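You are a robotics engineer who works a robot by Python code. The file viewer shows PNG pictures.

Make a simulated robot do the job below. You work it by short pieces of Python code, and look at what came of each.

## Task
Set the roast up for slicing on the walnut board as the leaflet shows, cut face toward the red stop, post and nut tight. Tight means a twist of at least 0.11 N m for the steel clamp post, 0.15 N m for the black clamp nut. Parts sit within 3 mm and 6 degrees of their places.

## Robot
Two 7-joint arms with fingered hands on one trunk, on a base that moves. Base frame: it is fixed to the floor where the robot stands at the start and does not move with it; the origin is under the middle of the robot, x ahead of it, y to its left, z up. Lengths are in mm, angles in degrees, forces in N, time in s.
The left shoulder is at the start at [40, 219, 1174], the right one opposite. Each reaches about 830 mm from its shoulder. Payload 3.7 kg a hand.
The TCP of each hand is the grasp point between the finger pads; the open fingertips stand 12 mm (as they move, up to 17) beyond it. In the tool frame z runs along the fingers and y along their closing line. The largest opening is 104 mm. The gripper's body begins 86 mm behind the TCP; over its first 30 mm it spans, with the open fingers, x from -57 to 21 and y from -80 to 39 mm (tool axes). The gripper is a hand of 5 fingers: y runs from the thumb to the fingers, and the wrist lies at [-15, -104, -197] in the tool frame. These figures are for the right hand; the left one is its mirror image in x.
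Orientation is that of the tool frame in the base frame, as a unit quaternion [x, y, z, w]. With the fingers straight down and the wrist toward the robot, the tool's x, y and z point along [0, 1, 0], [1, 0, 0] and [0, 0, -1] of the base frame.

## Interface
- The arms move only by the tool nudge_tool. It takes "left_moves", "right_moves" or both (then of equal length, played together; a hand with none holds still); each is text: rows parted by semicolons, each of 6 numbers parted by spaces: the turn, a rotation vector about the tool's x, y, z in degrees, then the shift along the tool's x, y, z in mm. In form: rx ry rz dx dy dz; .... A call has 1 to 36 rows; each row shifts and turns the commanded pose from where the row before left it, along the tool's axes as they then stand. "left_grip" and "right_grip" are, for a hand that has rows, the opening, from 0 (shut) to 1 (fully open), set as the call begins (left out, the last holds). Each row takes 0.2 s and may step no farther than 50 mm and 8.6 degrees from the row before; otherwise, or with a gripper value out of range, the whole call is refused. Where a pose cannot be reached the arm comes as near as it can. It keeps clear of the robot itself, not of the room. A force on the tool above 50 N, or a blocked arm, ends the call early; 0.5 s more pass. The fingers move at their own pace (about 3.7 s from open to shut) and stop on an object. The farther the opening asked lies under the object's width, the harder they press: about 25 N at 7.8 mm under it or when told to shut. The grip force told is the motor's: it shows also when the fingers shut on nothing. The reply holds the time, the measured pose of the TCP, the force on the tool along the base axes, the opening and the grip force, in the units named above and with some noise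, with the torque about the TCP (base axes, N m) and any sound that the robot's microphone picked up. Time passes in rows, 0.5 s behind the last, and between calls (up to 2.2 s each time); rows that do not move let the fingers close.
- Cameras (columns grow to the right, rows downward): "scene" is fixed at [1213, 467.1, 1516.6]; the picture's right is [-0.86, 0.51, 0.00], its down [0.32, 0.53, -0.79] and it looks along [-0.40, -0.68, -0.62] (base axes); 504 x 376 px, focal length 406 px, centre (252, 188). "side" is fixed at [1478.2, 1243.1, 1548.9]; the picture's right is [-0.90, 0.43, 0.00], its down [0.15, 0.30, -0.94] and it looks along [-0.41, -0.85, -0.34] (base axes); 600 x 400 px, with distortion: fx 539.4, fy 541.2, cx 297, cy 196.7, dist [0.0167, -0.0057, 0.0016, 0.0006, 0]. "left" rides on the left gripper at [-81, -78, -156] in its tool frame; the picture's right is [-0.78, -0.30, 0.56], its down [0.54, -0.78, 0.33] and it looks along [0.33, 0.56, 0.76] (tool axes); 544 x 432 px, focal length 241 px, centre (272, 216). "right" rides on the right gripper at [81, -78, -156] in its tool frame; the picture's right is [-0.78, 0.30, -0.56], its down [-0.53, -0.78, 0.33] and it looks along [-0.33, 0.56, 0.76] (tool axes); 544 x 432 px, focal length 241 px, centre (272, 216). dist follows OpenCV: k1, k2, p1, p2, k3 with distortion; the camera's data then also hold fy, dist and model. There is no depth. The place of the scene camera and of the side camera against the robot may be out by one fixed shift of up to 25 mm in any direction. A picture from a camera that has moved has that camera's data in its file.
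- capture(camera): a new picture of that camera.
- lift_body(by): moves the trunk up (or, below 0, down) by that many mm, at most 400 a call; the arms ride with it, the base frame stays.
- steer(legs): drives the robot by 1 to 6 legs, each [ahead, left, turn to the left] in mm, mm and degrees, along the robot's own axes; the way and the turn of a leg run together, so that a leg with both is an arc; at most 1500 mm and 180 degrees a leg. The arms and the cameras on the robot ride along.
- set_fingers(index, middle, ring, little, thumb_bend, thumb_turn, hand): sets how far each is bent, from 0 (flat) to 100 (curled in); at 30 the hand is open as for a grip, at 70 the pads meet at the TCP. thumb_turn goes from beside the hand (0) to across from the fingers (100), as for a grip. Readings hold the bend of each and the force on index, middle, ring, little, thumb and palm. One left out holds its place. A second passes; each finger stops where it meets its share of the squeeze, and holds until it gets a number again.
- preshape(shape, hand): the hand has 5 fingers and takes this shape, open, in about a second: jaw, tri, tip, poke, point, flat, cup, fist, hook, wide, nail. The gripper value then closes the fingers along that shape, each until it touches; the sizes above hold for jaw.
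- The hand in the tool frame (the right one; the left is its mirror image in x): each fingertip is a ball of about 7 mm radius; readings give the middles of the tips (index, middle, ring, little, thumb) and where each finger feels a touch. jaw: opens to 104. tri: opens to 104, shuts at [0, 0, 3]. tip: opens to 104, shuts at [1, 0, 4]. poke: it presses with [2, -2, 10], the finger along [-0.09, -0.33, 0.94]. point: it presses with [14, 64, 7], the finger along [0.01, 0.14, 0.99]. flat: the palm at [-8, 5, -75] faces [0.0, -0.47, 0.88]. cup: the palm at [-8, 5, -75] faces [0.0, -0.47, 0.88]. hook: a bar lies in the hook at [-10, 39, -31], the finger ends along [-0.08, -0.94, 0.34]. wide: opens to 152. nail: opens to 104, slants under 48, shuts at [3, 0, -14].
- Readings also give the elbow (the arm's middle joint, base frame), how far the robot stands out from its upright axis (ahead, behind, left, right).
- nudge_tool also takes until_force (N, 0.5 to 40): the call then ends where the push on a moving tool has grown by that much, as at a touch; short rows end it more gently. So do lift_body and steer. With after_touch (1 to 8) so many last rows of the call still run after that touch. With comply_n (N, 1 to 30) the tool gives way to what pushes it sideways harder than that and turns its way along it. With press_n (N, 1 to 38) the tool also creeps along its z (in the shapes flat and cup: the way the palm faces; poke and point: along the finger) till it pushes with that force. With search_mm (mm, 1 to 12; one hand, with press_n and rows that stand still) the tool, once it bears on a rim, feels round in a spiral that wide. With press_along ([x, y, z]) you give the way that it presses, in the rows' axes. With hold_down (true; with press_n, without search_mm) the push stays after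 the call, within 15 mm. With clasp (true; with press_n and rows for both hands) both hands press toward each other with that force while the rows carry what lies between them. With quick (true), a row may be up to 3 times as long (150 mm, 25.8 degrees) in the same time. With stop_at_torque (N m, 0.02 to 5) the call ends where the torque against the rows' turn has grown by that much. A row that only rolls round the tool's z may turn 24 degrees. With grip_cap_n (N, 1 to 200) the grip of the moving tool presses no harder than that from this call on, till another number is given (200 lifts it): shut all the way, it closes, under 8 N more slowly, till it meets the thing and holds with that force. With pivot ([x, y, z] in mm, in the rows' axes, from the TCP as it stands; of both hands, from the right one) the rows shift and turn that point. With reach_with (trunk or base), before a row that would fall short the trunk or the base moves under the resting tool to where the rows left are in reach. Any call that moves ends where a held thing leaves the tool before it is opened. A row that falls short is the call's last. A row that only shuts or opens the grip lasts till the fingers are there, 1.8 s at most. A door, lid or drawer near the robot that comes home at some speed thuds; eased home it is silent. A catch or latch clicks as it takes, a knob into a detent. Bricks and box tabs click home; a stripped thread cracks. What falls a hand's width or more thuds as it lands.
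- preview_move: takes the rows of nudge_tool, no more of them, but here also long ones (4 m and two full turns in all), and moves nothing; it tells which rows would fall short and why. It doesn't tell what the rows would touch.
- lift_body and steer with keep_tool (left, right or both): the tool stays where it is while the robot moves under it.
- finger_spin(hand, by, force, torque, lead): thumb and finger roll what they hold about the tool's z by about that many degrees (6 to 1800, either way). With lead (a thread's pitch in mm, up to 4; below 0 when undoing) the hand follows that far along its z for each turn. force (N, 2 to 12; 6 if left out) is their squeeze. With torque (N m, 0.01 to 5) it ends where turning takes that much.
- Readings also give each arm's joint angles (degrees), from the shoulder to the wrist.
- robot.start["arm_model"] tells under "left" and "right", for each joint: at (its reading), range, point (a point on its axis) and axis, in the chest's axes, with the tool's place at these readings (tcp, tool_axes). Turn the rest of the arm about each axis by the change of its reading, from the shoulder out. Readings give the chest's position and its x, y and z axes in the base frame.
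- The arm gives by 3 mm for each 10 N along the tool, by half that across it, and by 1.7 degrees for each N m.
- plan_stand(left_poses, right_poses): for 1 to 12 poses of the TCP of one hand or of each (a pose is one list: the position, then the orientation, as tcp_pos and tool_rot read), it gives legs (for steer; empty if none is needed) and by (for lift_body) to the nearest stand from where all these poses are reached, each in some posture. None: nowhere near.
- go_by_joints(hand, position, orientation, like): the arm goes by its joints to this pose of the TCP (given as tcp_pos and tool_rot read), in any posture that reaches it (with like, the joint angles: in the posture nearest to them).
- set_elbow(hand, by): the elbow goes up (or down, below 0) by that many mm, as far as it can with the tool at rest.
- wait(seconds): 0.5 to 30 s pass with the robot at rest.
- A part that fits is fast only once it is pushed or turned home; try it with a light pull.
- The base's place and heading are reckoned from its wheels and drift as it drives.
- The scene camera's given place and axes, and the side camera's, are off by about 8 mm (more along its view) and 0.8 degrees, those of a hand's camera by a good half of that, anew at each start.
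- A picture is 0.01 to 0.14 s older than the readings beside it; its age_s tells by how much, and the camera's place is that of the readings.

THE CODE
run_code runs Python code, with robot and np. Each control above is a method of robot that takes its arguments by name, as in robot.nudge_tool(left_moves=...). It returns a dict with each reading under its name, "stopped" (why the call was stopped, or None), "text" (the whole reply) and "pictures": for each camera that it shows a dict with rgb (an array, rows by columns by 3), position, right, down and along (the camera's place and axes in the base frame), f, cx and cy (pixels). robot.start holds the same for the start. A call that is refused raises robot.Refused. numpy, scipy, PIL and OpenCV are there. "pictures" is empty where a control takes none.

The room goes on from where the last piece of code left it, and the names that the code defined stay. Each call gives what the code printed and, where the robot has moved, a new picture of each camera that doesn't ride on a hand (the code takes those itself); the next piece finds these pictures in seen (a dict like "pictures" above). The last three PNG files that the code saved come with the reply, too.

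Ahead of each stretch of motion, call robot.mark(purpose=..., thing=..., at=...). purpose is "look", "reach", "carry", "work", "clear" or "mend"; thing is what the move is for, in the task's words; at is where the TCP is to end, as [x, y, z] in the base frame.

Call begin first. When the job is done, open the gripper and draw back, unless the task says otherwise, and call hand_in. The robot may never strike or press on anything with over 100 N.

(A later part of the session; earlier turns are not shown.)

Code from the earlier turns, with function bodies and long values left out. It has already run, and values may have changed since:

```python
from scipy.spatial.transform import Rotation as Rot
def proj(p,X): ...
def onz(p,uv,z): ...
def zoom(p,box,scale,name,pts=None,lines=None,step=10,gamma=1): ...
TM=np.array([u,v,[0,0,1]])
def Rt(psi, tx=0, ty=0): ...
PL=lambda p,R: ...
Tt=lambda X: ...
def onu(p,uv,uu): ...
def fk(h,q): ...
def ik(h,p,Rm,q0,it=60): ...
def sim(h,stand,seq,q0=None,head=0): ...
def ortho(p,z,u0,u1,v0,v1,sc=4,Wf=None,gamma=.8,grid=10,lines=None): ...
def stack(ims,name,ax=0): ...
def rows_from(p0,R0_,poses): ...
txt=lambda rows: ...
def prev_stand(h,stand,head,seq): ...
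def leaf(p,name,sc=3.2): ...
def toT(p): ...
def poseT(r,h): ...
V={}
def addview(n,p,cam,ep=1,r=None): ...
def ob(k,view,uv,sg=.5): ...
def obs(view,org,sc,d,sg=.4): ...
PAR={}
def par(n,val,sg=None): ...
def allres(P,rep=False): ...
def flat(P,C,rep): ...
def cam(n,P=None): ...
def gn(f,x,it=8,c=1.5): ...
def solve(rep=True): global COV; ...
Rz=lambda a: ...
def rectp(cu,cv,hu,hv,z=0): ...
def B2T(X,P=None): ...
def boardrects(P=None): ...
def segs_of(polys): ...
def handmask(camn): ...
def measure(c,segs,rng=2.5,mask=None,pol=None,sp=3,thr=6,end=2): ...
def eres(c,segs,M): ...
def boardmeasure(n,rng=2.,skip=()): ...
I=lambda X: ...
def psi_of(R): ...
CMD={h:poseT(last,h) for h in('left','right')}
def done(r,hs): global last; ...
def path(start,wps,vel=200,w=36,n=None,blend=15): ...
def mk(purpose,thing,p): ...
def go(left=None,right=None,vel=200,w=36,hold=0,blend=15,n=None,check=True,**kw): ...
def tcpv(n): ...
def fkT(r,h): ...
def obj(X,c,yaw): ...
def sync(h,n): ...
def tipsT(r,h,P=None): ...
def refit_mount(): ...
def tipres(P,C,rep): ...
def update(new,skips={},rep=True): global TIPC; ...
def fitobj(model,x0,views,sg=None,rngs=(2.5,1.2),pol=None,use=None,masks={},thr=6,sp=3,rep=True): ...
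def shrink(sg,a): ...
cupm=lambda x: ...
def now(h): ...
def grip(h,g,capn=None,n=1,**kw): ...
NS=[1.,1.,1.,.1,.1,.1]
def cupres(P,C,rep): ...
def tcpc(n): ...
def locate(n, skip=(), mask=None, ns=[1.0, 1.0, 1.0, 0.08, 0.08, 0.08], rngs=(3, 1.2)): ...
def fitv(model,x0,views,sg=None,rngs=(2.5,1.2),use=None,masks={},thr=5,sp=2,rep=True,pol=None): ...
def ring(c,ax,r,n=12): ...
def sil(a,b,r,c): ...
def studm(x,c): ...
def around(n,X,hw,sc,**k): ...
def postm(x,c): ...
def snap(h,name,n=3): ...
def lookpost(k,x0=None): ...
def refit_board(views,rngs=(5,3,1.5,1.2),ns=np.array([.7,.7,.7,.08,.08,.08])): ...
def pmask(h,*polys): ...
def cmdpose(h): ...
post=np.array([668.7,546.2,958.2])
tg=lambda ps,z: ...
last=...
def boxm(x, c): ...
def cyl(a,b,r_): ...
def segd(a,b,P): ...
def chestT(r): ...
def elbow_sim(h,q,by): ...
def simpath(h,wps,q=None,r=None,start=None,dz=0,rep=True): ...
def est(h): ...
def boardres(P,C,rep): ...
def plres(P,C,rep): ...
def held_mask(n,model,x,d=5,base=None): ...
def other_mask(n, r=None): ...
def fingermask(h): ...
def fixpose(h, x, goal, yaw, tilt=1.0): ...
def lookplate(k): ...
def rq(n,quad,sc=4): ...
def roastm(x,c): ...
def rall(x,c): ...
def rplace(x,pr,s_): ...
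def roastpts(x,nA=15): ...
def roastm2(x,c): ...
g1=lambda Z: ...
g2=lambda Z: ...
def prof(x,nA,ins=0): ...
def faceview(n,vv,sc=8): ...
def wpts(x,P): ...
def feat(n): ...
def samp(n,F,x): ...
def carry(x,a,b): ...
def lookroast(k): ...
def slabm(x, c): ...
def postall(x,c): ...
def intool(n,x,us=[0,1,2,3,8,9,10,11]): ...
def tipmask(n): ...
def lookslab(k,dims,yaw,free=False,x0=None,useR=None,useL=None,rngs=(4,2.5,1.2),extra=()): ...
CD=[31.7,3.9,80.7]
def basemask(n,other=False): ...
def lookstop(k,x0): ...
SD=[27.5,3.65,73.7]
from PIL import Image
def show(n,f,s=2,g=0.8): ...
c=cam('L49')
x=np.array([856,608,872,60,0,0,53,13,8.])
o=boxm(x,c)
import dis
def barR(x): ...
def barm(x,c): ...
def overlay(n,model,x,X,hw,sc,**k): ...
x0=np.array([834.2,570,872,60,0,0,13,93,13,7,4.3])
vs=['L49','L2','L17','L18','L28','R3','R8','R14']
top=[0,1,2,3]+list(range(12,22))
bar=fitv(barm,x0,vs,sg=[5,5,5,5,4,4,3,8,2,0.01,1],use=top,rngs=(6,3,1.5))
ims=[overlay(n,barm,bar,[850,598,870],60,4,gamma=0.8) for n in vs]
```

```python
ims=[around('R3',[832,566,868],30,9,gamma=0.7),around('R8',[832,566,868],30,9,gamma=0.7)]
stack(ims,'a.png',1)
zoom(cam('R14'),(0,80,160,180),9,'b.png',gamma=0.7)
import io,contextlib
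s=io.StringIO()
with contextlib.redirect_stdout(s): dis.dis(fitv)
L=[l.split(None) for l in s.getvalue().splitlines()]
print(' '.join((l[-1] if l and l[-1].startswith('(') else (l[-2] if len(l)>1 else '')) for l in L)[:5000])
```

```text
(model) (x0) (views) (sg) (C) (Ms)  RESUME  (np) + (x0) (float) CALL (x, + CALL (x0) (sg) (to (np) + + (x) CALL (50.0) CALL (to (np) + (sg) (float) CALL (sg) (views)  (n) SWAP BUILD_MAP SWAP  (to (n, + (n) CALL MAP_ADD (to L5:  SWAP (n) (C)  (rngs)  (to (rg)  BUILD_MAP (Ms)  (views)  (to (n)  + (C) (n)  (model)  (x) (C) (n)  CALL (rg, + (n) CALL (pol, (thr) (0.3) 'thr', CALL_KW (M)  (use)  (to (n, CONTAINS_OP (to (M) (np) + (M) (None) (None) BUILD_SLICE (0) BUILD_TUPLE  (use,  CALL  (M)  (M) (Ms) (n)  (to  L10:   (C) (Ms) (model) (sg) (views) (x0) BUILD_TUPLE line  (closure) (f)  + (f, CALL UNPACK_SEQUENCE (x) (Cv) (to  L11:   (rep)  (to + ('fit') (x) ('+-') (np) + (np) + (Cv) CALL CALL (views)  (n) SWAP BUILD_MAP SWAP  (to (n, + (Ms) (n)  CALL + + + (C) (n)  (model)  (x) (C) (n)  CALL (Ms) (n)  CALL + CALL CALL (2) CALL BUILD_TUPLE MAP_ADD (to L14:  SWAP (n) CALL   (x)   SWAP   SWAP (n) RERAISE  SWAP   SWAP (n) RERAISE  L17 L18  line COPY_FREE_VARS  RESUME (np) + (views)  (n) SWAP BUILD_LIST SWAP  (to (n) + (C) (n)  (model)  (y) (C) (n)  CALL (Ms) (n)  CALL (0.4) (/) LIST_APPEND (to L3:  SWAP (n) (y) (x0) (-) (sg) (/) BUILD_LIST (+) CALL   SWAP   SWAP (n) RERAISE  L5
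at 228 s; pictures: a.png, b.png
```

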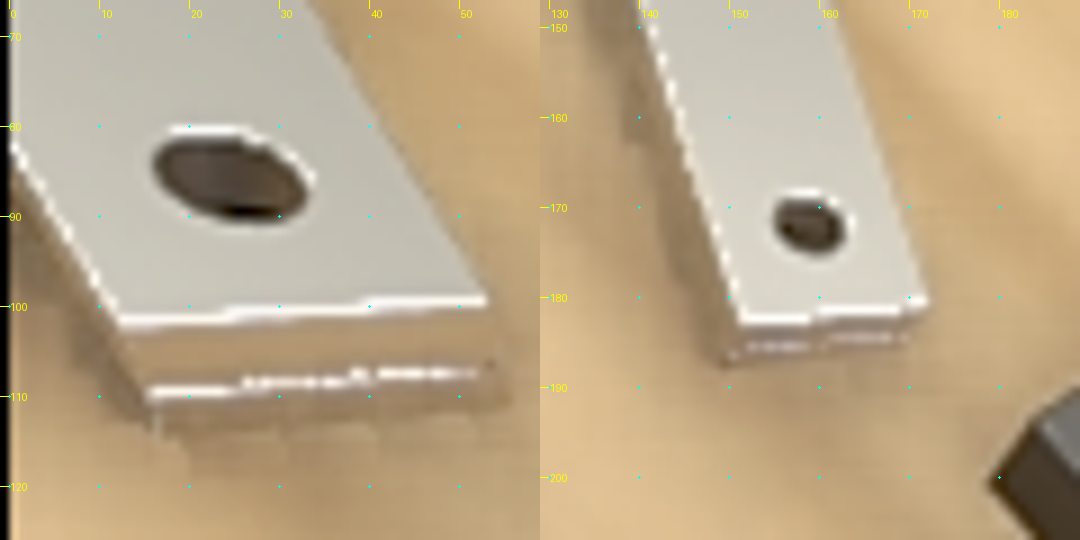

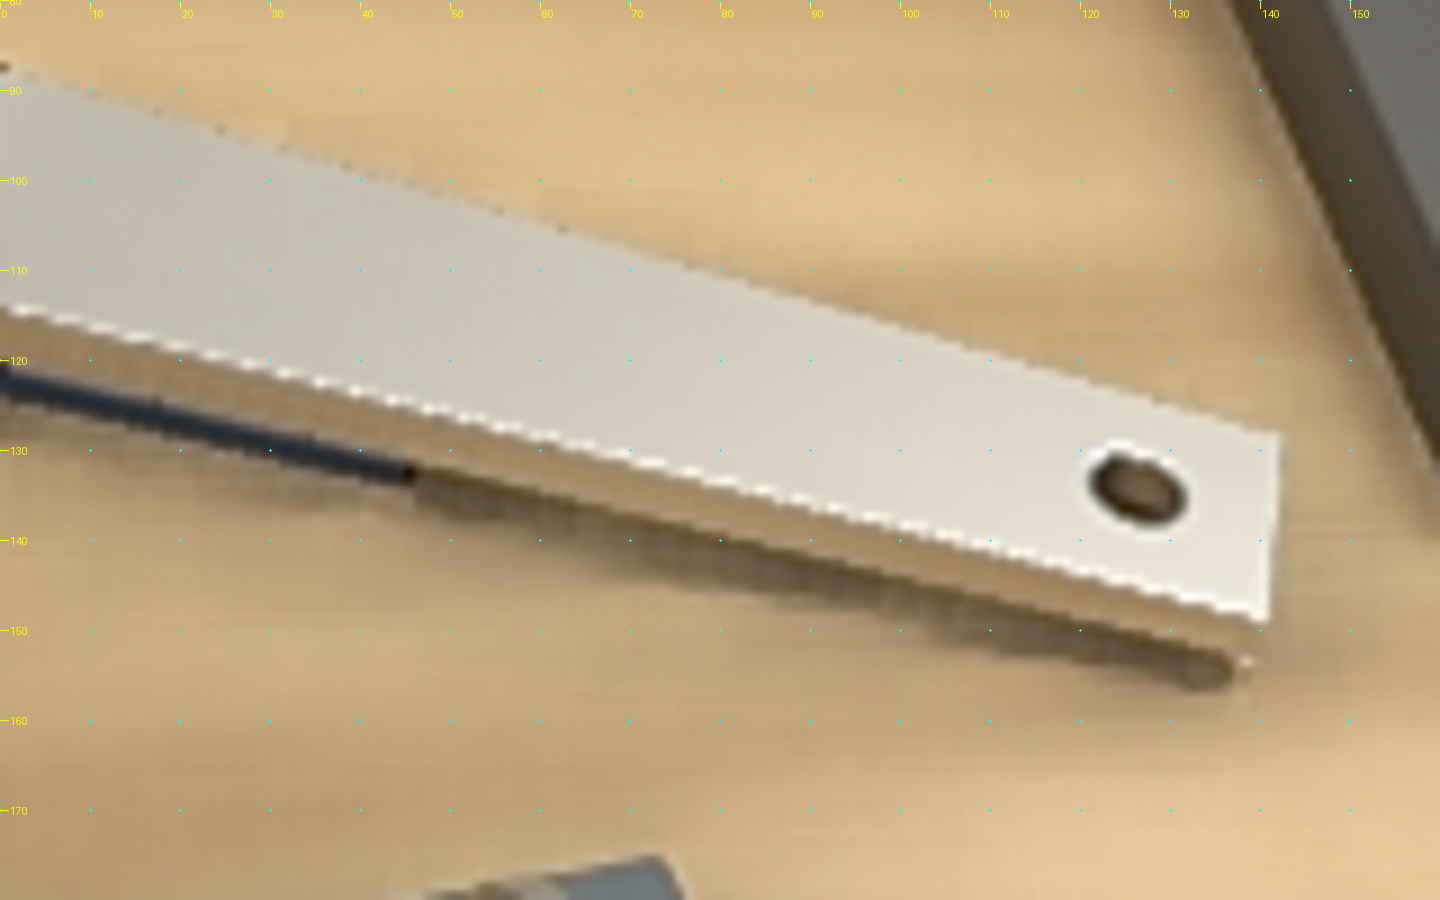

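```python
x0=bar.copy();x0[9]=10
bar=fitv(barm,x0,vs,sg=[5,5,5,5,4,4,3,8,2,3,1],use={n:top for n in vs},rngs=(2.5,1.5))
b2=fitv(lambda y,c:barm(np.r_[bar[:9],y[0],bar[10]],c),[9.],['R14','R3'],use={'R14':[4,5,6,7],'R3':[4,5,6,7]},rngs=(2.5,1.2))
bar[9]=b2[0]
print(post)
xx=bar.copy();xx[9]=15
ims=[around('R3',[832,566,868],30,9,gamma=0.7,lines=list(barm(bar,cam('R3')))+list(barm(xx,cam('R3')))),around('R8',[832,566,868],30,9,gamma=0.7,lines=list(barm(bar,cam('R8')))+list(barm(xx,cam('R8'))))]
stack(ims,'a.png',1)
zoom(cam('R14'),(0,80,160,180),9,'b.png',gamma=0.7,lines=list(barm(bar,cam('R14')))+list(barm(xx,cam('R14'))))
Rm=barR(bar)
for nm,uv,z in [('R14',(46,131),865),('R14',(46,134),860),('R14',(137,153),865),('L49',(320.5,267.5),864),('R8',(133.5,135),862)]:
    print(nm,Rm.T@(onz(cam(nm),np.array(uv,float),z)-bar[:3]))
```

```text
fit [834.05 569.9  874.28  62.29   0.06  -1.43  13.86  94.99  12.8   10.     4.58] +- [0.04 0.06 0.12 0.05 0.15 0.14 0.08 0.12 0.02 3.   0.05] {'L49': (99, 0.44), 'L2': (88, 0.27), 'L17': (88, 0.33), 'L18': (160, 0.3), 'L28': (100, 0.3), 'R3': (89, 0.31), 'R8': (107, 0.47), 'R14': (160, 0.54)}
fit [7.81] +- [0.07] {'R14': (69, 0.28), 'R3': (23, 0.33)}
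[668.7 546.2 958.2]
R14 [59.12 11.04 -9.79]
R14 [ 59.61  10.95 -14.8 ]
R14 [-12.06  12.23  -8.87]
L49 [ 61.73  12.5  -10.79]
R8 [ 60.71  12.43 -12.78]
at 228 s; pictures: a.png, b.png
```

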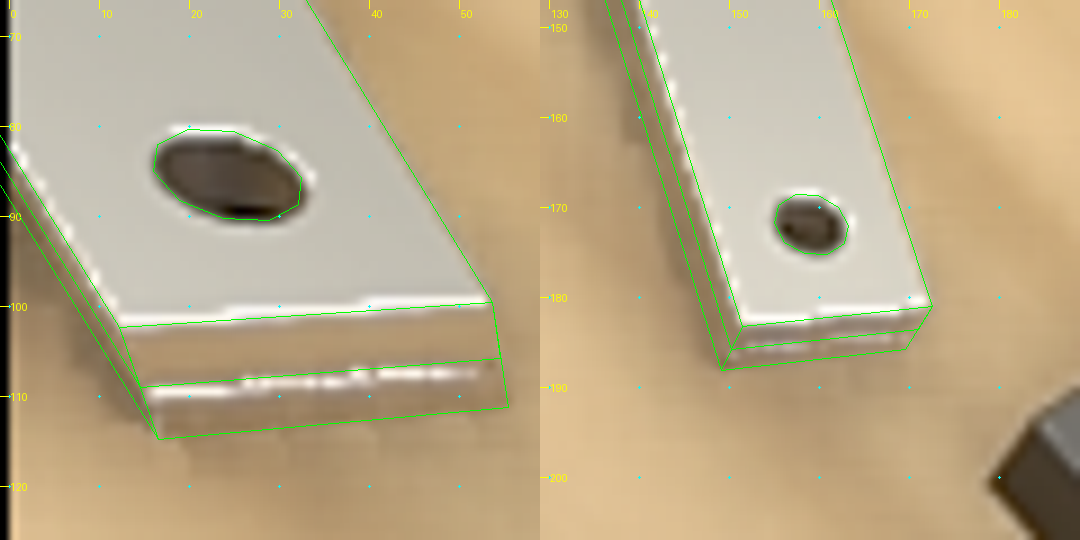

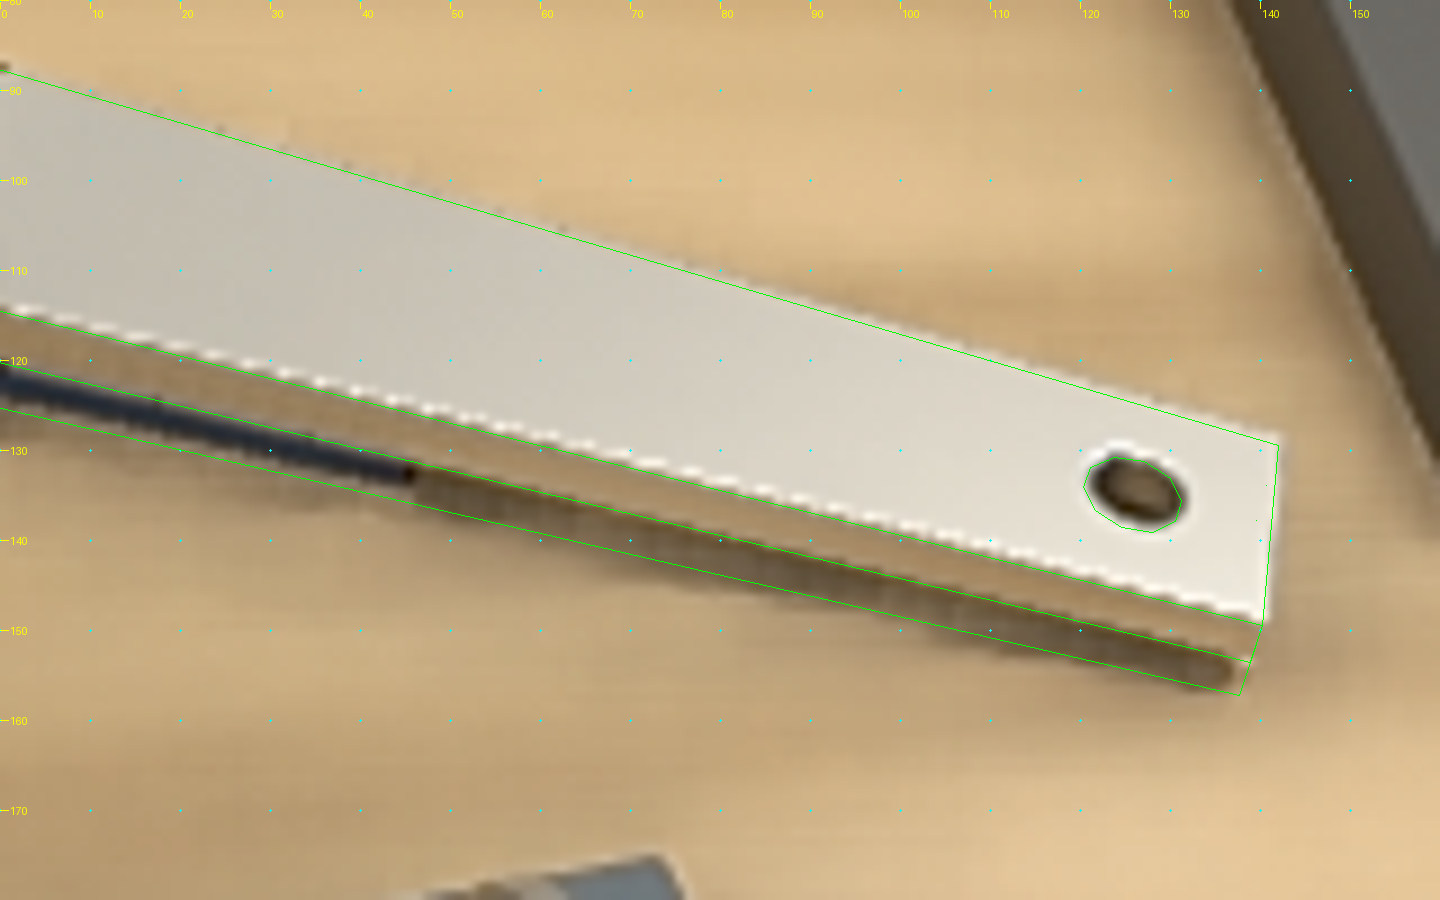

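```python
BD=bar[6:].copy()
d=np.array([np.cos(np.radians(bar[3])),np.sin(np.radians(bar[3])),0])
gp=bar[:3]+32*d; gp[2]=874; psb=bar[3]-90
print(gp,psb)
simpath('left',[([845,610,960],Rt(-40)),(gp+[0,0,28],Rt(psb)),(gp,Rt(psb)),(gp+[0,0,60],Rt(psb)),([770,560,1020],Rt(-105)),([668.3,514.3,1015],Rt(-180.7)),([668.3,514.3,966],Rt(-180.7))])
print()
for wp in [[([620,340,1030],Rt(-50)),([580,350,1030],Rt(0))],[([640,330,1030],Rt(-50)),([600,330,1030],Rt(10))]]:
    simpath('right',wp);print()
```

```text
[848.93 598.23 874.  ] -27.71351595590898
[845 610 960] e 0.3 [ 109.   52. -130.  103.   73.  -31.   36.] elb [ 623.  907. 1282.] axis dist upper/fore/hand/cam [185. 145. 196. 175.] jm 17
[849. 598. 902.] e 0.0 [  97.   48. -125.  102.   50.  -37.   66.] elb [ 643.  885. 1244.] axis dist upper/fore/hand/cam [154. 116. 188. 188.] jm 17
[849. 598. 874.] e 0.0 [  93.   47. -124.   99.   45.  -35.   69.] elb [ 647.  880. 1227.] axis dist upper/fore/hand/cam [138. 100. 179. 179.] jm 22
[849. 598. 934.] e 0.0 [ 102.   49. -125.  104.   55.  -39.   62.] elb [ 638.  891. 1262.] axis dist upper/fore/hand/cam [140. 102. 179. 179.] jm 22
[ 770  560 1020] e 0.2 [ 102.   49. -109.   95.  129.  -57.  -60.] elb [ 638.  889. 1266.] axis dist upper/fore/hand/cam [174. 137. 202. 202.] jm 16
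[ 668.  514. 1015.] e 0.1 [  97.   27. -103.   91.  132.  -91. -107.] elb [ 684.  774. 1257.] axis dist upper/fore/hand/cam [168. 167. 251. 215.] jm 24
[668. 514. 966.] e 0.0 [  92.   27. -105.   89.  128.  -87. -110.] elb [ 686.  770. 1233.] axis dist upper/fore/hand/cam [167. 168. 298. 247.] jm 24

[ 620  340 1030] e 0.1 [ 116.   18. -114.  129. -102.   93.  -36.] elb [ 518.  148. 1355.] axis dist upper/fore/hand/cam [636. 357. 357. 357.] jm 12
[ 580  350 1030] e 16.9 [ 102.   40. -101.  142. -121.   81.  -87.] elb [ 464.   52. 1281.] axis dist upper/fore/hand/cam [667. 461. 452. 390.] jm 2

[ 640  330 1030] e 0.1 [ 116.   20. -115.  126. -104.   91.  -40.] elb [ 514.  140. 1353.] axis dist upper/fore/hand/cam [637. 357. 357. 357.] jm 12
[ 600  330 1030] e 2.5 [ 118.   46. -120.  142. -124.   59.  -96.] elb [ 419.   35. 1330.] axis dist upper/fore/hand/cam [667. 467. 460. 399.] jm 2
at 228 s; pictures: none, as the robot has not moved
```

```python
def seepx(h,p,R,X):
    s=1 if h=='right' else -1
    cp=np.array(p,float)+R.apply([81*s,-78,-156])
    d=R.inv().apply(np.array(X,float)-cp)
    rt=np.array([-0.78,0.30*s,-0.56*s]);dn=np.array([-0.535*s,-0.78,0.33]);al=np.array([-0.33*s,0.56,0.76])
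    return np.array([272+241*d@rt/(d@al),216+241*d@dn/(d@al),np.linalg.norm(d)])
for p,ps in [([660,330,1020],15),([680,350,1020],15),([660,360,1020],5),([700,350,1020],20),([650,350,1000],5),([680,360,1010],10)]:
    print(p,ps,seepx('right',p,Rt(ps),[668.7,546.4,982]),seepx('right',p,Rt(ps),[668.7,546.4,1000]))
    simpath('right',[([670,360,1015],Rt(-45)),(p,Rt(ps))])
```

```text
[660, 330, 1020] 15 [ 59.12  67.58 271.54] [ 56.31  47.46 258.99]
[ 670  360 1015] e 0.1 [ 113.   14. -116.  119. -107.   88.  -45.] elb [ 533.  166. 1343.] axis dist upper/fore/hand/cam [635. 356. 356. 356.] jm 12
[ 660  330 1020] e 0.3 [ 119.   40. -126.  129. -122.   47. -105.] elb [ 439.   54. 1343.] axis dist upper/fore/hand/cam [667. 437. 430. 366.] jm 14
[680, 350, 1020] 15 [ 53.24  96.37 252.99] [ 49.78  77.54 239.46]
[ 670  360 1015] e 0.1 [ 113.   14. -116.  119. -107.   88.  -45.] elb [ 533.  166. 1343.] axis dist upper/fore/hand/cam [635. 356. 356. 356.] jm 12
[ 680  350 1020] e 0.3 [ 117.   35. -123.  125. -121.   47. -104.] elb [ 462.   72. 1343.] axis dist upper/fore/hand/cam [667. 436. 429. 365.] jm 17
[660, 360, 1020] 5 [ 47.85 114.6  242.96] [ 43.79  96.65 228.84]
[ 670  360 1015] e 0.1 [ 113.   14. -116.  119. -107.   88.  -45.] elb [ 533.  166. 1343.] axis dist upper/fore/hand/cam [635. 356. 356. 356.] jm 12
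[ 660  360 1020] e 0.1 [ 117.   32. -121.  130. -124.   58.  -87.] elb [ 474.   86. 1346.] axis dist upper/fore/hand/cam [667. 435. 429. 365.] jm 14
[700, 350, 1020] 20 [ 46.91  95.33 253.16] [ 42.87  76.17 239.65]
[ 670  360 1015] e 0.1 [ 113.   14. -116.  119. -107.   88.  -45.] elb [ 533.  166. 1343.] axis dist upper/fore/hand/cam [635. 356. 356. 356.] jm 12
[ 700  350 1020] e 0.0 [ 117.   34. -124.  120. -116.   41. -114.] elb [ 466.   75. 1342.] axis dist upper/fore/hand/cam [667. 437. 430. 365.] jm 20
[650, 350, 1000] 5 [ 41.89  76.59 236.62] [ 36.93  53.56 223.71]
[ 670  360 1015] e 0.1 [ 113.   14. -116.  119. -107.   88.  -45.] elb [ 533.  166. 1343.] axis dist upper/fore/hand/cam [635. 356. 356. 356.] jm 12
[ 650  350 1000] e 0.1 [ 116.   33. -125.  132. -130.   57.  -84.] elb [ 473.   79. 1338.] axis dist upper/fore/hand/cam [667. 436. 429. 365.] jm 12
[680, 360, 1010] 10 [ 40.16 107.25 233.73] [ 35.12  87.43 219.84]
[ 670  360 1015] e 0.1 [ 113.   14. -116.  119. -107.   88.  -45.] elb [ 533.  166. 1343.] axis dist upper/fore/hand/cam [635. 356. 356. 356.] jm 12
[ 680  360 1010] e 0.2 [ 115.   32. -123.  125. -125.   52.  -94.] elb [ 478.   86. 1339.] axis dist upper/fore/hand/cam [667. 435. 429. 365.] jm 18
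at 228 s; pictures: none, as the robot has not moved
```

```python
mk('reach','clamp bar',gp)
r=robot.preshape(shape='tri',hand='left')
r=go(left=[([846,606,965],Rt(-38)),(gp+[0,0,28],Rt(psb))],right=[([673,364,1016],Rt(-40)),([680,350,1020],Rt(15))],left_grip=0.45,right_grip=0.45,hold=1)
snap('left','L50');snap('right','R50')
show('L50','a.png');show('R50','b.png')
```

```text
Traceback (most recent call last):
  File "code18", line 36, in go
    done(r,list(mv))
    ~~~~^^^^^^^^^^^^
  File "code18", line 12, in done
    global last; last=r; LOG.append((r,{h:CMD[h] for h in CMD})); show(r,hs); return r
                                                                  ~~~~^^^^^^
  File "code96", line 2, in show
    im=cam(n)['rgb'].astype(float)/255
       ~~~^^^
  File "code16", line 5, in cam
    P=P or PAR; w=V[n]; x=P['m_'+w['cam']]+P.get('n_'+n,0); q=corr(w['p'],x); i=P['i_'+w['cam']]
                  ~^^^
TypeError: unhashable type: 'dict'
at 233 s; pictures: scene, side
```

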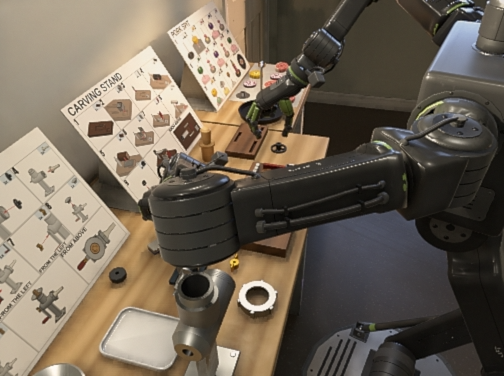

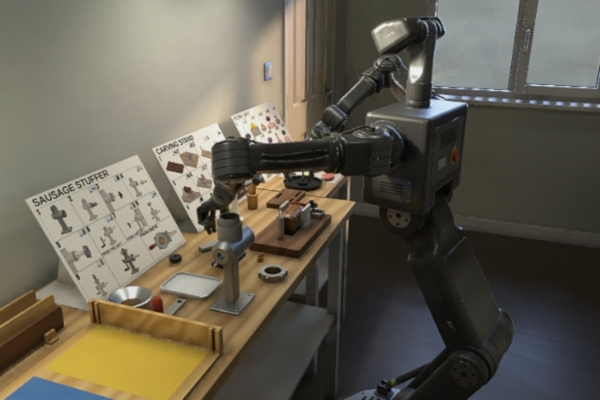

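```python
pic=show
def angs(R):
    ps=psi_of(R); e=np.degrees((Rt(ps).inv()*R).as_rotvec()); return np.array([ps,e[0],e[1]])
def show(r,hs):
    print('t',r['time'],'stopped',r['stopped'],'chest z',r['chest position'][2],{k:v for k,v in r.items() if 'allow' in k or 'sound' in k or 'heard' in k})
    for h in hs:
        p,R_=poseT(r,h)
        print(h,p,angs(R_),'cmd',CMD[h][0],angs(CMD[h][1]))
        Fm=r.get(h+'_mean force',r[h+'_contact_force'])
        print('   F',TM@np.array(Fm),'T',TM@np.array(r[h+'_torque']),'w',r[h+'_grip_width'],'g',r[h+'_grasp_force'],r[h+'_finger forces'],r.get(h+'_touch',''))
        print('   q',r[h+'_joint angles'],'elb',(TM@np.array(r[h+'_elbow'])).round())
import types
used=set()
def names(co):
    s_=set(co.co_names)
    for k in co.co_consts:
        if isinstance(k,types.CodeType): s_|=names(k)
    return s_
mine={'a','b','c','d','x','o','s','L','top','vs','Rm','xx','p','ps','bar','gp','overlay','ims','show','pic','angs','f','n','b2','x0','wp','psb','nm','uv','z','BD','barR','barm','seepx','io','dis','names','used','mine'}
for k_,f_ in list(globals().items()):
    if isinstance(f_,types.FunctionType) and f_.__code__.co_filename.startswith('code'):
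        u_=names(f_.__code__)&mine
        if u_: print(k_,f_.__code__.co_filename,u_)
show(last,['left','right']); print(last['text'][:300]); print([k for k in last])
snap('left','L50');snap('right','R50')
pic('L50','a.png');pic('R50','b.png')
```

```text
show code105 {'angs'}
done code18 {'show'}
barm code99 {'barR'}
names code105 {'names'}
t 233.0 stopped None chest z 1228.4 {"left joints allow a turn about the tool's z of": [10.0, -160.0], "right joints allow a turn about the tool's z of": [320.0, -20.0]}
left [850.72 600.2  902.6 ] [[-27.64  -0.18  -0.37]
 [ -0.18  -0.37   0.  ]
 [ -0.09  -0.41  27.46]] cmd [848.93 598.23 902.  ] [[-27.71   0.     0.  ]
 [  0.     0.     0.  ]
 [  0.     0.    27.71]]
   F [0.14 0.   0.3 ] T [-0.02  0.01  0.  ] w 46.9 g 0.1 [0.0, 0.0, 0.0, 0.1, 0.1, 0.1] 
   q [92.3, 51.5, -117.4, 101.8, 50.4, -38.8, 60.4] elb [ 632.  894. 1229.]
right [ 680.09  351.86 1020.  ] [[ 14.95  -0.1   -0.06]
 [ -0.1   -0.06   0.  ]
 [ -0.11  -0.04 -15.05]] cmd [ 680.  350. 1020.] [[ 15.   0.   0.]
 [  0.   0.   0.]
 [  0.   0. -15.]]
   F [-0.29  0.42  0.1 ] T [-0.01 -0.    0.01] w 47.1 g 0.1 [0.0, 0.0, 0.0, 0.0, 0.0, 0.1] 
   q [116.6, 34.1, -122.3, 125.0, -121.1, 48.2, -103.0] elb [ 466.   71. 1342.]
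time: 233.0
left_tcp_pos: [1022.6, -195.6, 902.6]
left_tool_rot: [0.99, 0.142, -0.003, 0.002]
left_contact_force: [0.1, -0.1, 0.3]
left_torque: [-0.01, 0.02, 0.0]
left_grip_width: 46.9
left_grasp_force: 0.1
left_shape: tri
left_bend: [52.0, 52.0, 95.0, 96.0, 50.0, 100.0]
left_finger forces: [0.0, 0.
['stopped', 'text', 'time', 'left_tcp_pos', 'left_tool_rot', 'left_contact_force', 'left_torque', 'left_grip_width', 'left_grasp_force', 'left_shape', 'left_bend', 'left_finger forces', 'left_fingertips', 'left_joint angles', 'left_elbow', 'right_tcp_pos', 'right_tool_rot', 'right_contact_force', 'right_torque', 'right_grip_width', 'right_grasp_force', 'right_shape', 'right_bend', 'right_finger forces', 'right_fingertips', 'right_joint angles', 'right_elbow', "left joints allow a turn about the tool's z of", "right joints allow a turn about the tool's z of", 'trunk travel left (down, up)', 'robot x, y, heading', 'stands out', 'chest position', 'chest axes', 'pictures']
at 233 s; pictures: a.png, b.png
```

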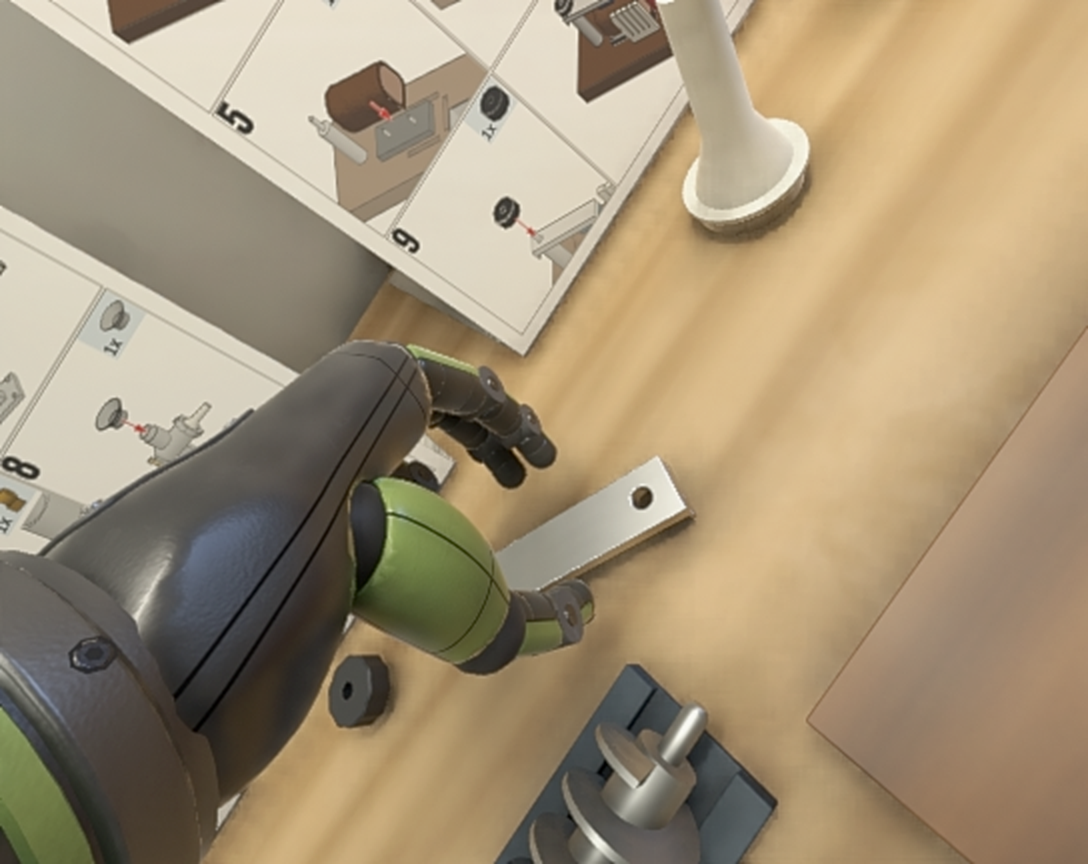

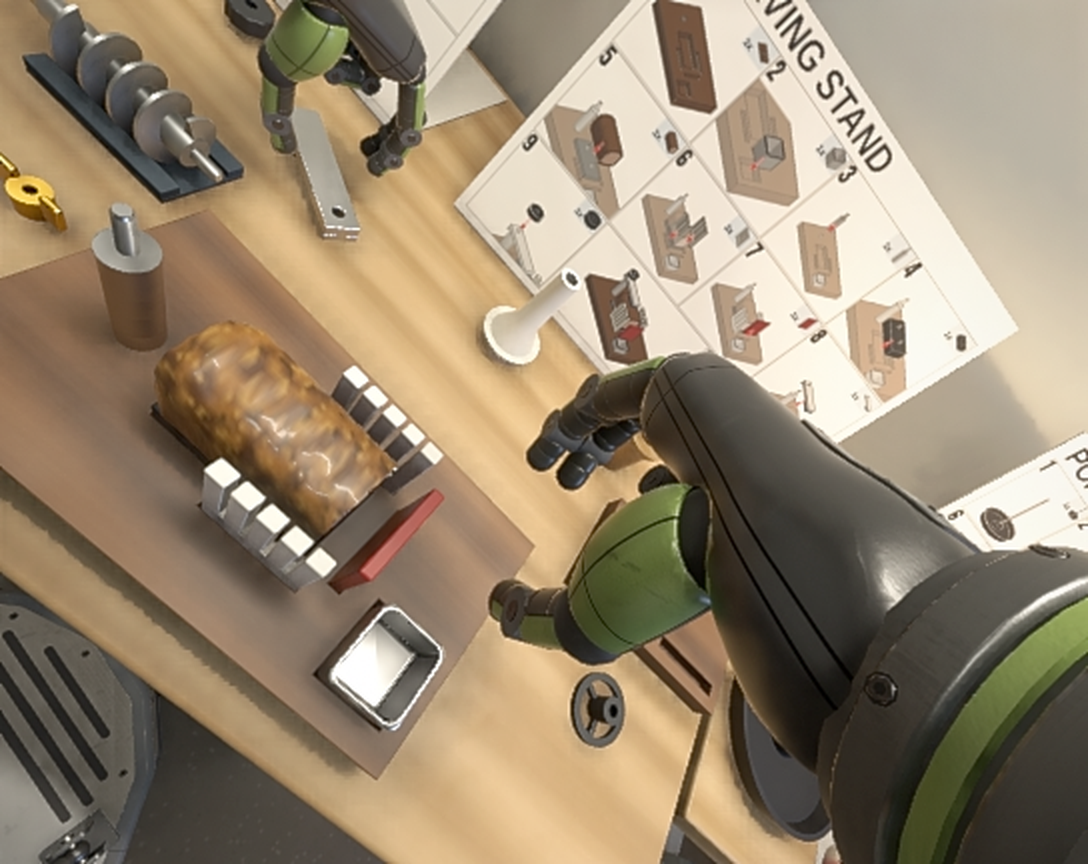

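```python
angs=psi_of
locate('R50',skip=(1,5),mask=basemask('R50',True))
try: locate('R49',skip=(1,5),mask=basemask('R49'))
except Exception as e: print(e)
par('n_L50',np.zeros(6),NS)
def bar6(x,c): return barm(np.r_[x[:6],BD],c)
bb=fitv(bar6,bar[:6],['L50'],sg=[3,3,0.3,2,0.3,0.3],use={'L50':top},masks={'L50':basemask('L50')},rngs=(4,2,1.2))
p_,R_=tcpc('L50');print(p_,R_.inv().apply(bb[:3]-p_),bb[3]-psi_of(R_)[0])
print('SD',SD,'CD',CD)
st=fitv(lambda x,c:boxm(np.r_[x,SD],c),[666.8,380.1,947,-0.7,0,0],['R50','R49','L49'],use={n:[0,1,2,3] for n in ['R50','R49','L49']},masks={n:basemask(n) for n in ['R50','R49','L49']})
ims=[overlay('L50',bar6,bb,bar[:3],50,5,gamma=0.8),overlay('R50',boxm,np.r_[st,SD],st[:3],50,5,gamma=0.8)]
stack(ims,'a.png',1)
print(last['left_fingertips'])
simpath('left',[(gp,Rt(psb))])
```

```text
R50 n [-0.29  0.37 -0.23  0.05 -0.07 -0.04] 196 rms 0.23 tcp [ 681.6   351.17 1019.51] [14.86 -0.05 -0.  ]
R49 n [-0.55  1.65  0.56 -0.02 -0.01 -0.  ] 133 rms 0.36 tcp [ 667.66  382.16 1003.87] [-89.18  -2.22  -0.09]
numpy/_core/_methods.py:222: RuntimeWarning: Degrees of freedom <= 0 for slice
  ret = _var(a, axis=axis, dtype=dtype, out=out, ddof=ddof,
numpy/_core/_methods.py:180: RuntimeWarning: invalid value encountered in divide
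  arrmean = um.true_divide(arrmean, div, out=arrmean,
numpy/_core/_methods.py:214: RuntimeWarning: invalid value encountered in scalar divide
  ret = ret.dtype.type(ret / rcount)
fit [834.05 569.9  874.28  62.29   0.06  -1.43] +- [3.  3.  0.3 2.  0.3 0.3] {'L50': (0, nan)}
[849.52 599.65 900.78] [-33.31  -0.06  26.78] 89.80854249084643
SD [27.5, 3.65, 73.7] CD [31.7, 3.9, 80.7]
fit [667.02 380.17 946.73  -0.69   3.59  14.46] +- [0.14 0.06 0.14 0.2  0.44 2.23] {'R50': (60, 0.46), 'R49': (39, 0.15), 'L49': (36, 0.58)}
[[-8.5, 30.6, 4.3], [8.9, 31.9, 4.0], [25.4, -6.3, -55.1], [37.4, -8.3, -61.9], [0.4, -31.8, 2.6]]
[849. 598. 874.] e 0.0 [  88.   50. -117.  100.   46.  -38.   64.] elb [ 641.  887. 1211.] axis dist upper/fore/hand/cam [122.  88. 179. 179.] jm 30
at 233 s; pictures: a.png
```

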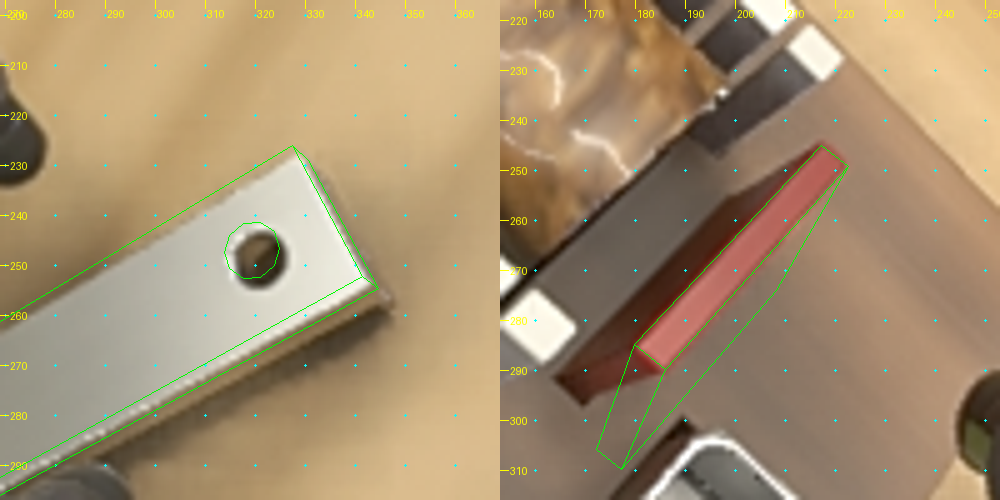

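```python
m_=basemask('L50');print(type(m_),getattr(m_,'shape',None),getattr(m_,'dtype',None)); print(type(handmask), tipmask('L50').dtype)
Image.fromarray(np.hstack([m_,tipmask('L50')]).astype(np.uint8)*255).save('b.png')
```

```text
<class 'numpy.ndarray'> (432, 544) uint8
<class 'function'> uint8
at 233 s; pictures: b.png
```

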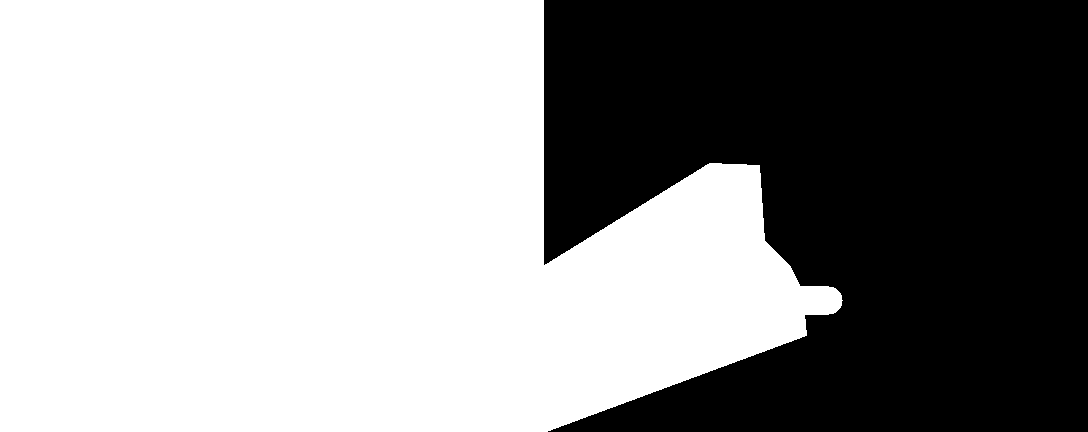

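```python
import cv2
def fmask(n):
    h=V[n]['cam']; r_=V[n]['r']; c_=cam(n); p_,R_=tcpc(n)
    m=np.zeros((432,544),np.uint8)
    poly=np.array([[0,262],[168,165],[225,170],[252,188],[232,235],[250,285],[258,300],[258,335],[235,342],[185,315],[115,405],[100,432],[0,432]])
    if h=='right': poly[:,0]=544-poly[:,0]
    cv2.fillPoly(m,[poly.astype(np.int32)],1)
    for i,t in enumerate(r_[h+'_fingertips']):
        if i in (2,3) or t[2]<-15: continue
        q=proj(c_,p_+R_.apply(t)).ravel()[:2]
        k=np.array([[240,190],[222,200],0,0,[245,312]][i],float)
        if h=='right': k[0]=544-k[0]
        cv2.line(m,tuple(int(v) for v in q),tuple(int(v) for v in k),1,30 if i<4 else 44)
    return m
bb=fitv(bar6,bar[:6],['L50'],sg=[3,3,0.3,2,0.3,0.3],use={'L50':top},masks={'L50':fmask('L50')},rngs=(4,2,1.2))
p_,R_=tcpc('L50');print(p_,R_.inv().apply(bb[:3]-p_),bb[3]-psi_of(R_)[0])
bb=fitv(bar6,bar[:6],['L50'],sg=[3,3,3,2,0.3,0.3],use={'L50':top},masks={'L50':fmask('L50')},rngs=(4,2,1.2))
p_,R_=tcpc('L50');print(p_,R_.inv().apply(bb[:3]-p_),bb[3]-psi_of(R_)[0])
tp=[p_+R_.apply(t) for t in last['left_fingertips']]
ims=[around('L50',gp,60,5,gamma=0.8,lines=list(bar6(bb,cam('L50'))),pts=tp),around('R50',gp,60,5,gamma=0.8,lines=list(bar6(bb,cam('R50'))),pts=tp)]
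stack(ims,'a.png',1)
```

```text
fit [832.08 570.44 873.94  62.42   0.3   -1.61] +- [0.18 0.07 0.3  0.15 0.25 0.28] {'L50': (99, 0.16)}
[849.52 599.65 900.78] [-33.74  -2.06  27.12] 89.94366663825026
fit [832.72 570.42 872.6   62.31   0.15  -1.45] +- [0.34 0.07 0.67 0.16 0.25 0.28] {'L50': (97, 0.15)}
[849.52 599.65 900.78] [-33.45  -1.49  28.45] 89.82915788393598
at 233 s; pictures: a.png
```

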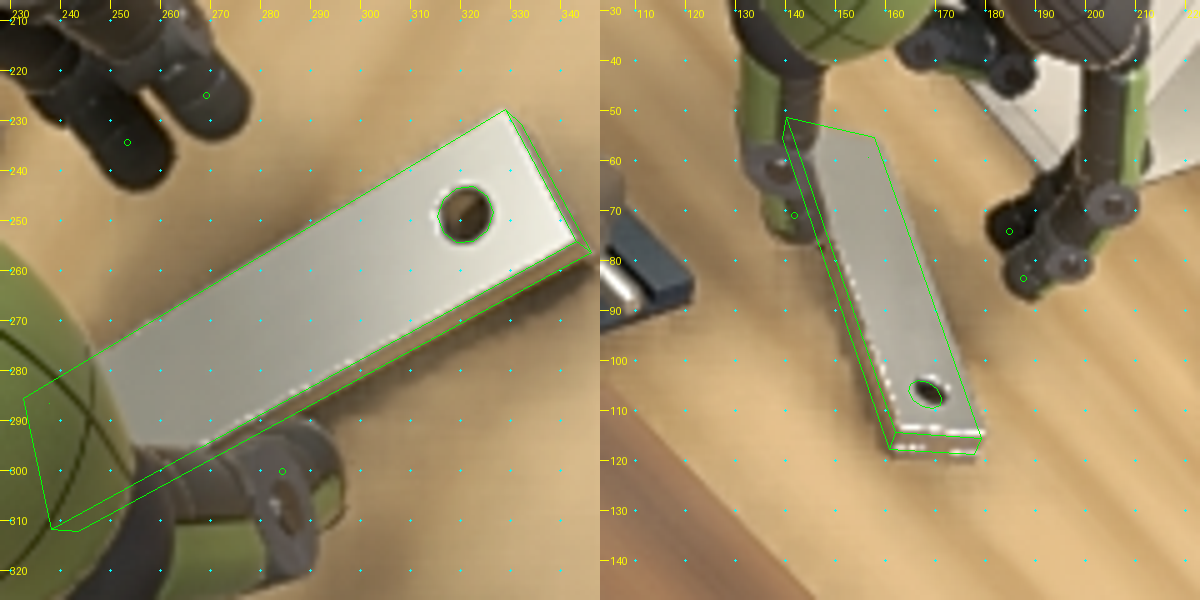

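```python
r=go(left=[(gp+[0,0,0.3],Rt(psb))],vel=40,until_force=3,left_grip=0.38)
if not r['stopped']:
    r=grip('left',0.0,25)
    print(r['left_fingertips'])
snap('left','L51');snap('right','R51')
par('n_L51',np.zeros(6),NS);par('n_R51',PAR['n_R50'].copy(),NS)
bb=fitv(bar6,bb,['L51'],sg=[3,3,3,2,3,3],use={'L51':top},masks={'L51':fmask('L51')},rngs=(4,2,1.2))
p_,R_=tcpc('L51');print(p_,R_.inv().apply(bb[:3]-p_),bb[3]-psi_of(R_)[0])
ims=[around(n,gp,60,5,gamma=0.8,lines=list(bar6(bb,cam(n)))) for n in ['L51','R51']]
stack(ims,'a.png',1)
```

```text
t 234.6 stopped None chest z 1228.6 {"left joints allow a turn about the tool's z of": [20.0, -180.0]}
left [850.07 597.5  875.3 ] [-27.64  -0.06  -0.36] cmd [848.93 598.23 874.3 ] [-27.71   0.     0.  ]
   F [ 0.21  0.07 -0.1 ] T [-0.02 -0.02 -0.01] w 39.8 g 0.1 [0.0, 0.1, 0.0, 0.0, 0.0, 0.0] 
   q [88.9, 49.9, -118.2, 99.6, 46.0, -36.6, 63.9] elb [ 636.  885. 1214.]
t 236.5 stopped None chest z 1228.6 {"left joints allow a turn about the tool's z of": [20.0, -180.0]}
left [849.43 597.42 874.9 ] [-27.64  -0.06  -0.36] cmd [848.93 598.23 874.3 ] [-27.71   0.     0.  ]
   F [0.15 0.01 0.37] T [ 0.01  0.   -0.01] w 18.8 g 25.6 [11.1, 12.5, 0.0, 0.0, 23.5, 0.1] [[-9.1, 12.2, 2.3], [7.7, 11.7, 4.3], None, None, [-0.4, -14.3, 3.2]]
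   q [88.8, 49.9, -118.2, 99.7, 45.7, -36.7, 64.1] elb [ 638.  885. 1214.]
   tips [[-9.7, 16.1, 2.9], [8.3, 16.1, 3.9], [25.0, -7.6, -60.6], [36.2, -7.7, -66.4], [-1.1, -19.0, 2.4]]
[[-9.7, 16.1, 2.9], [8.3, 16.1, 3.9], [25.0, -7.6, -60.6], [36.2, -7.7, -66.4], [-1.1, -19.0, 2.4]]
fit [830.56 571.68 874.88  63.64   0.45  -1.46] +- [0.62 0.07 1.01 0.39 0.54 0.93] {'L51': (60, 0.11)}
[847.48 598.92 874.38] [-31.99  -2.35  -0.34] 91.27736605714024
at 236 s; pictures: scene, side, a.png
```

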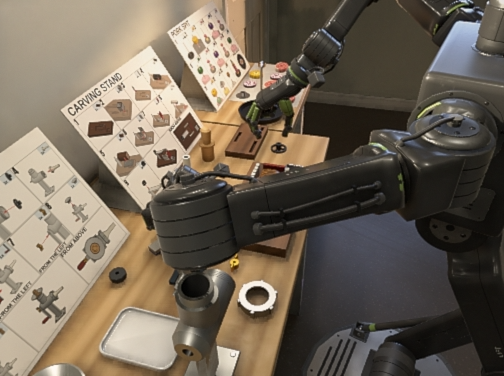

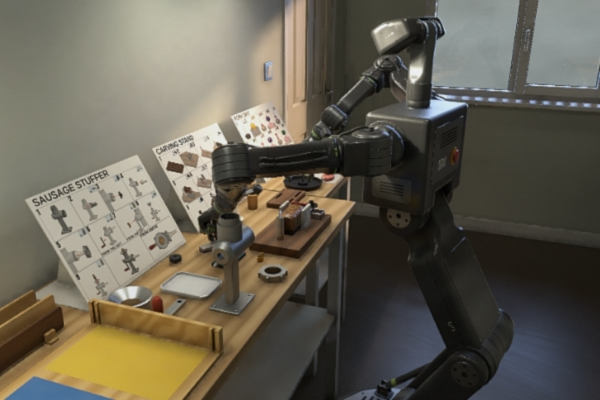

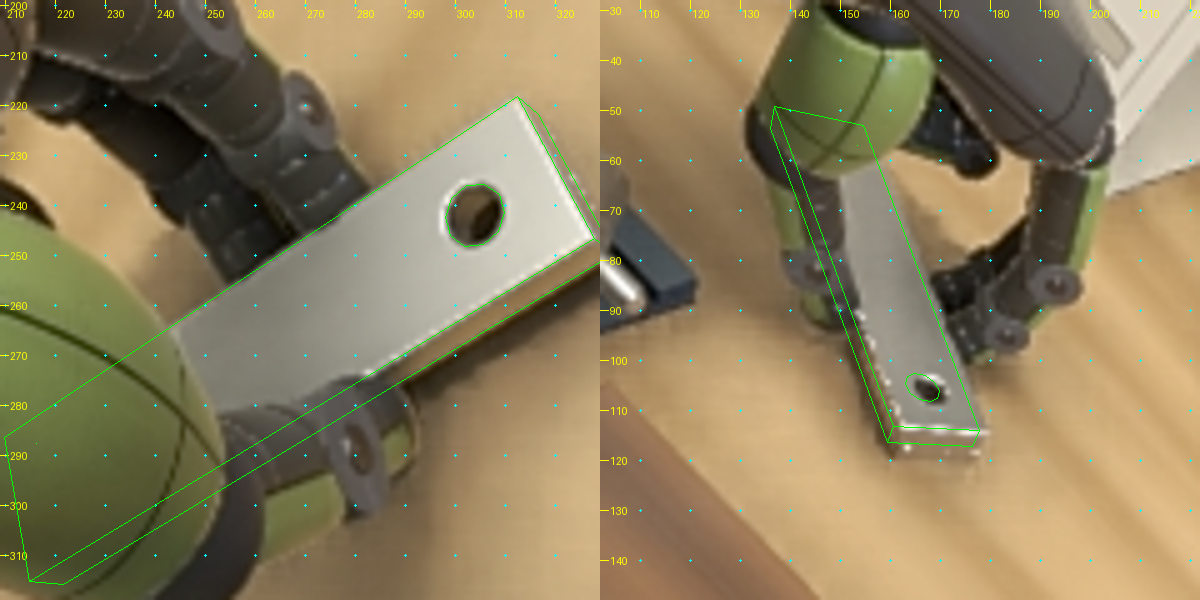

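```python
mk('carry','clamp bar',[665.2,514.5,966])
wps=[(gp+[0,0,45],Rt(psb)),([775,560,1015],Rt(-100)),([672,515,1018],Rt(-178)),([665.2,514.5,1003],Rt(-182))]
simpath('left',wps)
r=go(left=wps,vel=150,hold=2)
snap('left','L52');snap('right','R52')
pic('L52','a.png');pic('R52','b.png')
```

```text
[849. 598. 919.] e 0.0 [  95.   51. -118.  103.   53.  -40.   60.] elb [ 635.  895. 1238.] axis dist upper/fore/hand/cam [126.  90. 177. 177.] jm 29
[ 775  560 1015] e 0.2 [ 100.   51. -106.   96.  125.  -55.  -54.] elb [ 635.  893. 1258.] axis dist upper/fore/hand/cam [153. 118. 195. 195.] jm 23
[ 672  515 1018] e 0.1 [  95.   29. -100.   91.  130.  -92. -105.] elb [ 683.  779. 1251.] axis dist upper/fore/hand/cam [161. 159. 248. 214.] jm 23
[ 665.  514. 1003.] e 0.0 [  94.   28. -101.   91.  129.  -92. -107.] elb [ 684.  773. 1244.] axis dist upper/fore/hand/cam [175. 176. 297. 264.] jm 23
t 243.1 stopped None chest z 1224.7 {"left joints allow a turn about the tool's z of": [90.0, -240.0]}
left [ 664.7   514.95 1002.6 ] [178.23   0.05   0.51] cmd [ 665.2  514.5 1003. ] [178.  -0.   0.]
   F [ 0.03 -0.04 -0.69] T [0.02 0.01 0.  ] w 18.0 g 25.3 [10.8, 13.1, 0.0, 0.1, 24.0, 0.1] [[-8.8, 12.3, 3.7], [10.6, 11.0, 4.3], None, None, [0.6, -14.3, 2.5]]
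   q [93.6, 29.0, -99.5, 92.4, 128.4, -92.0, -106.7] elb [ 678.  779. 1242.]
at 243 s; pictures: scene, side, a.png, b.png
```

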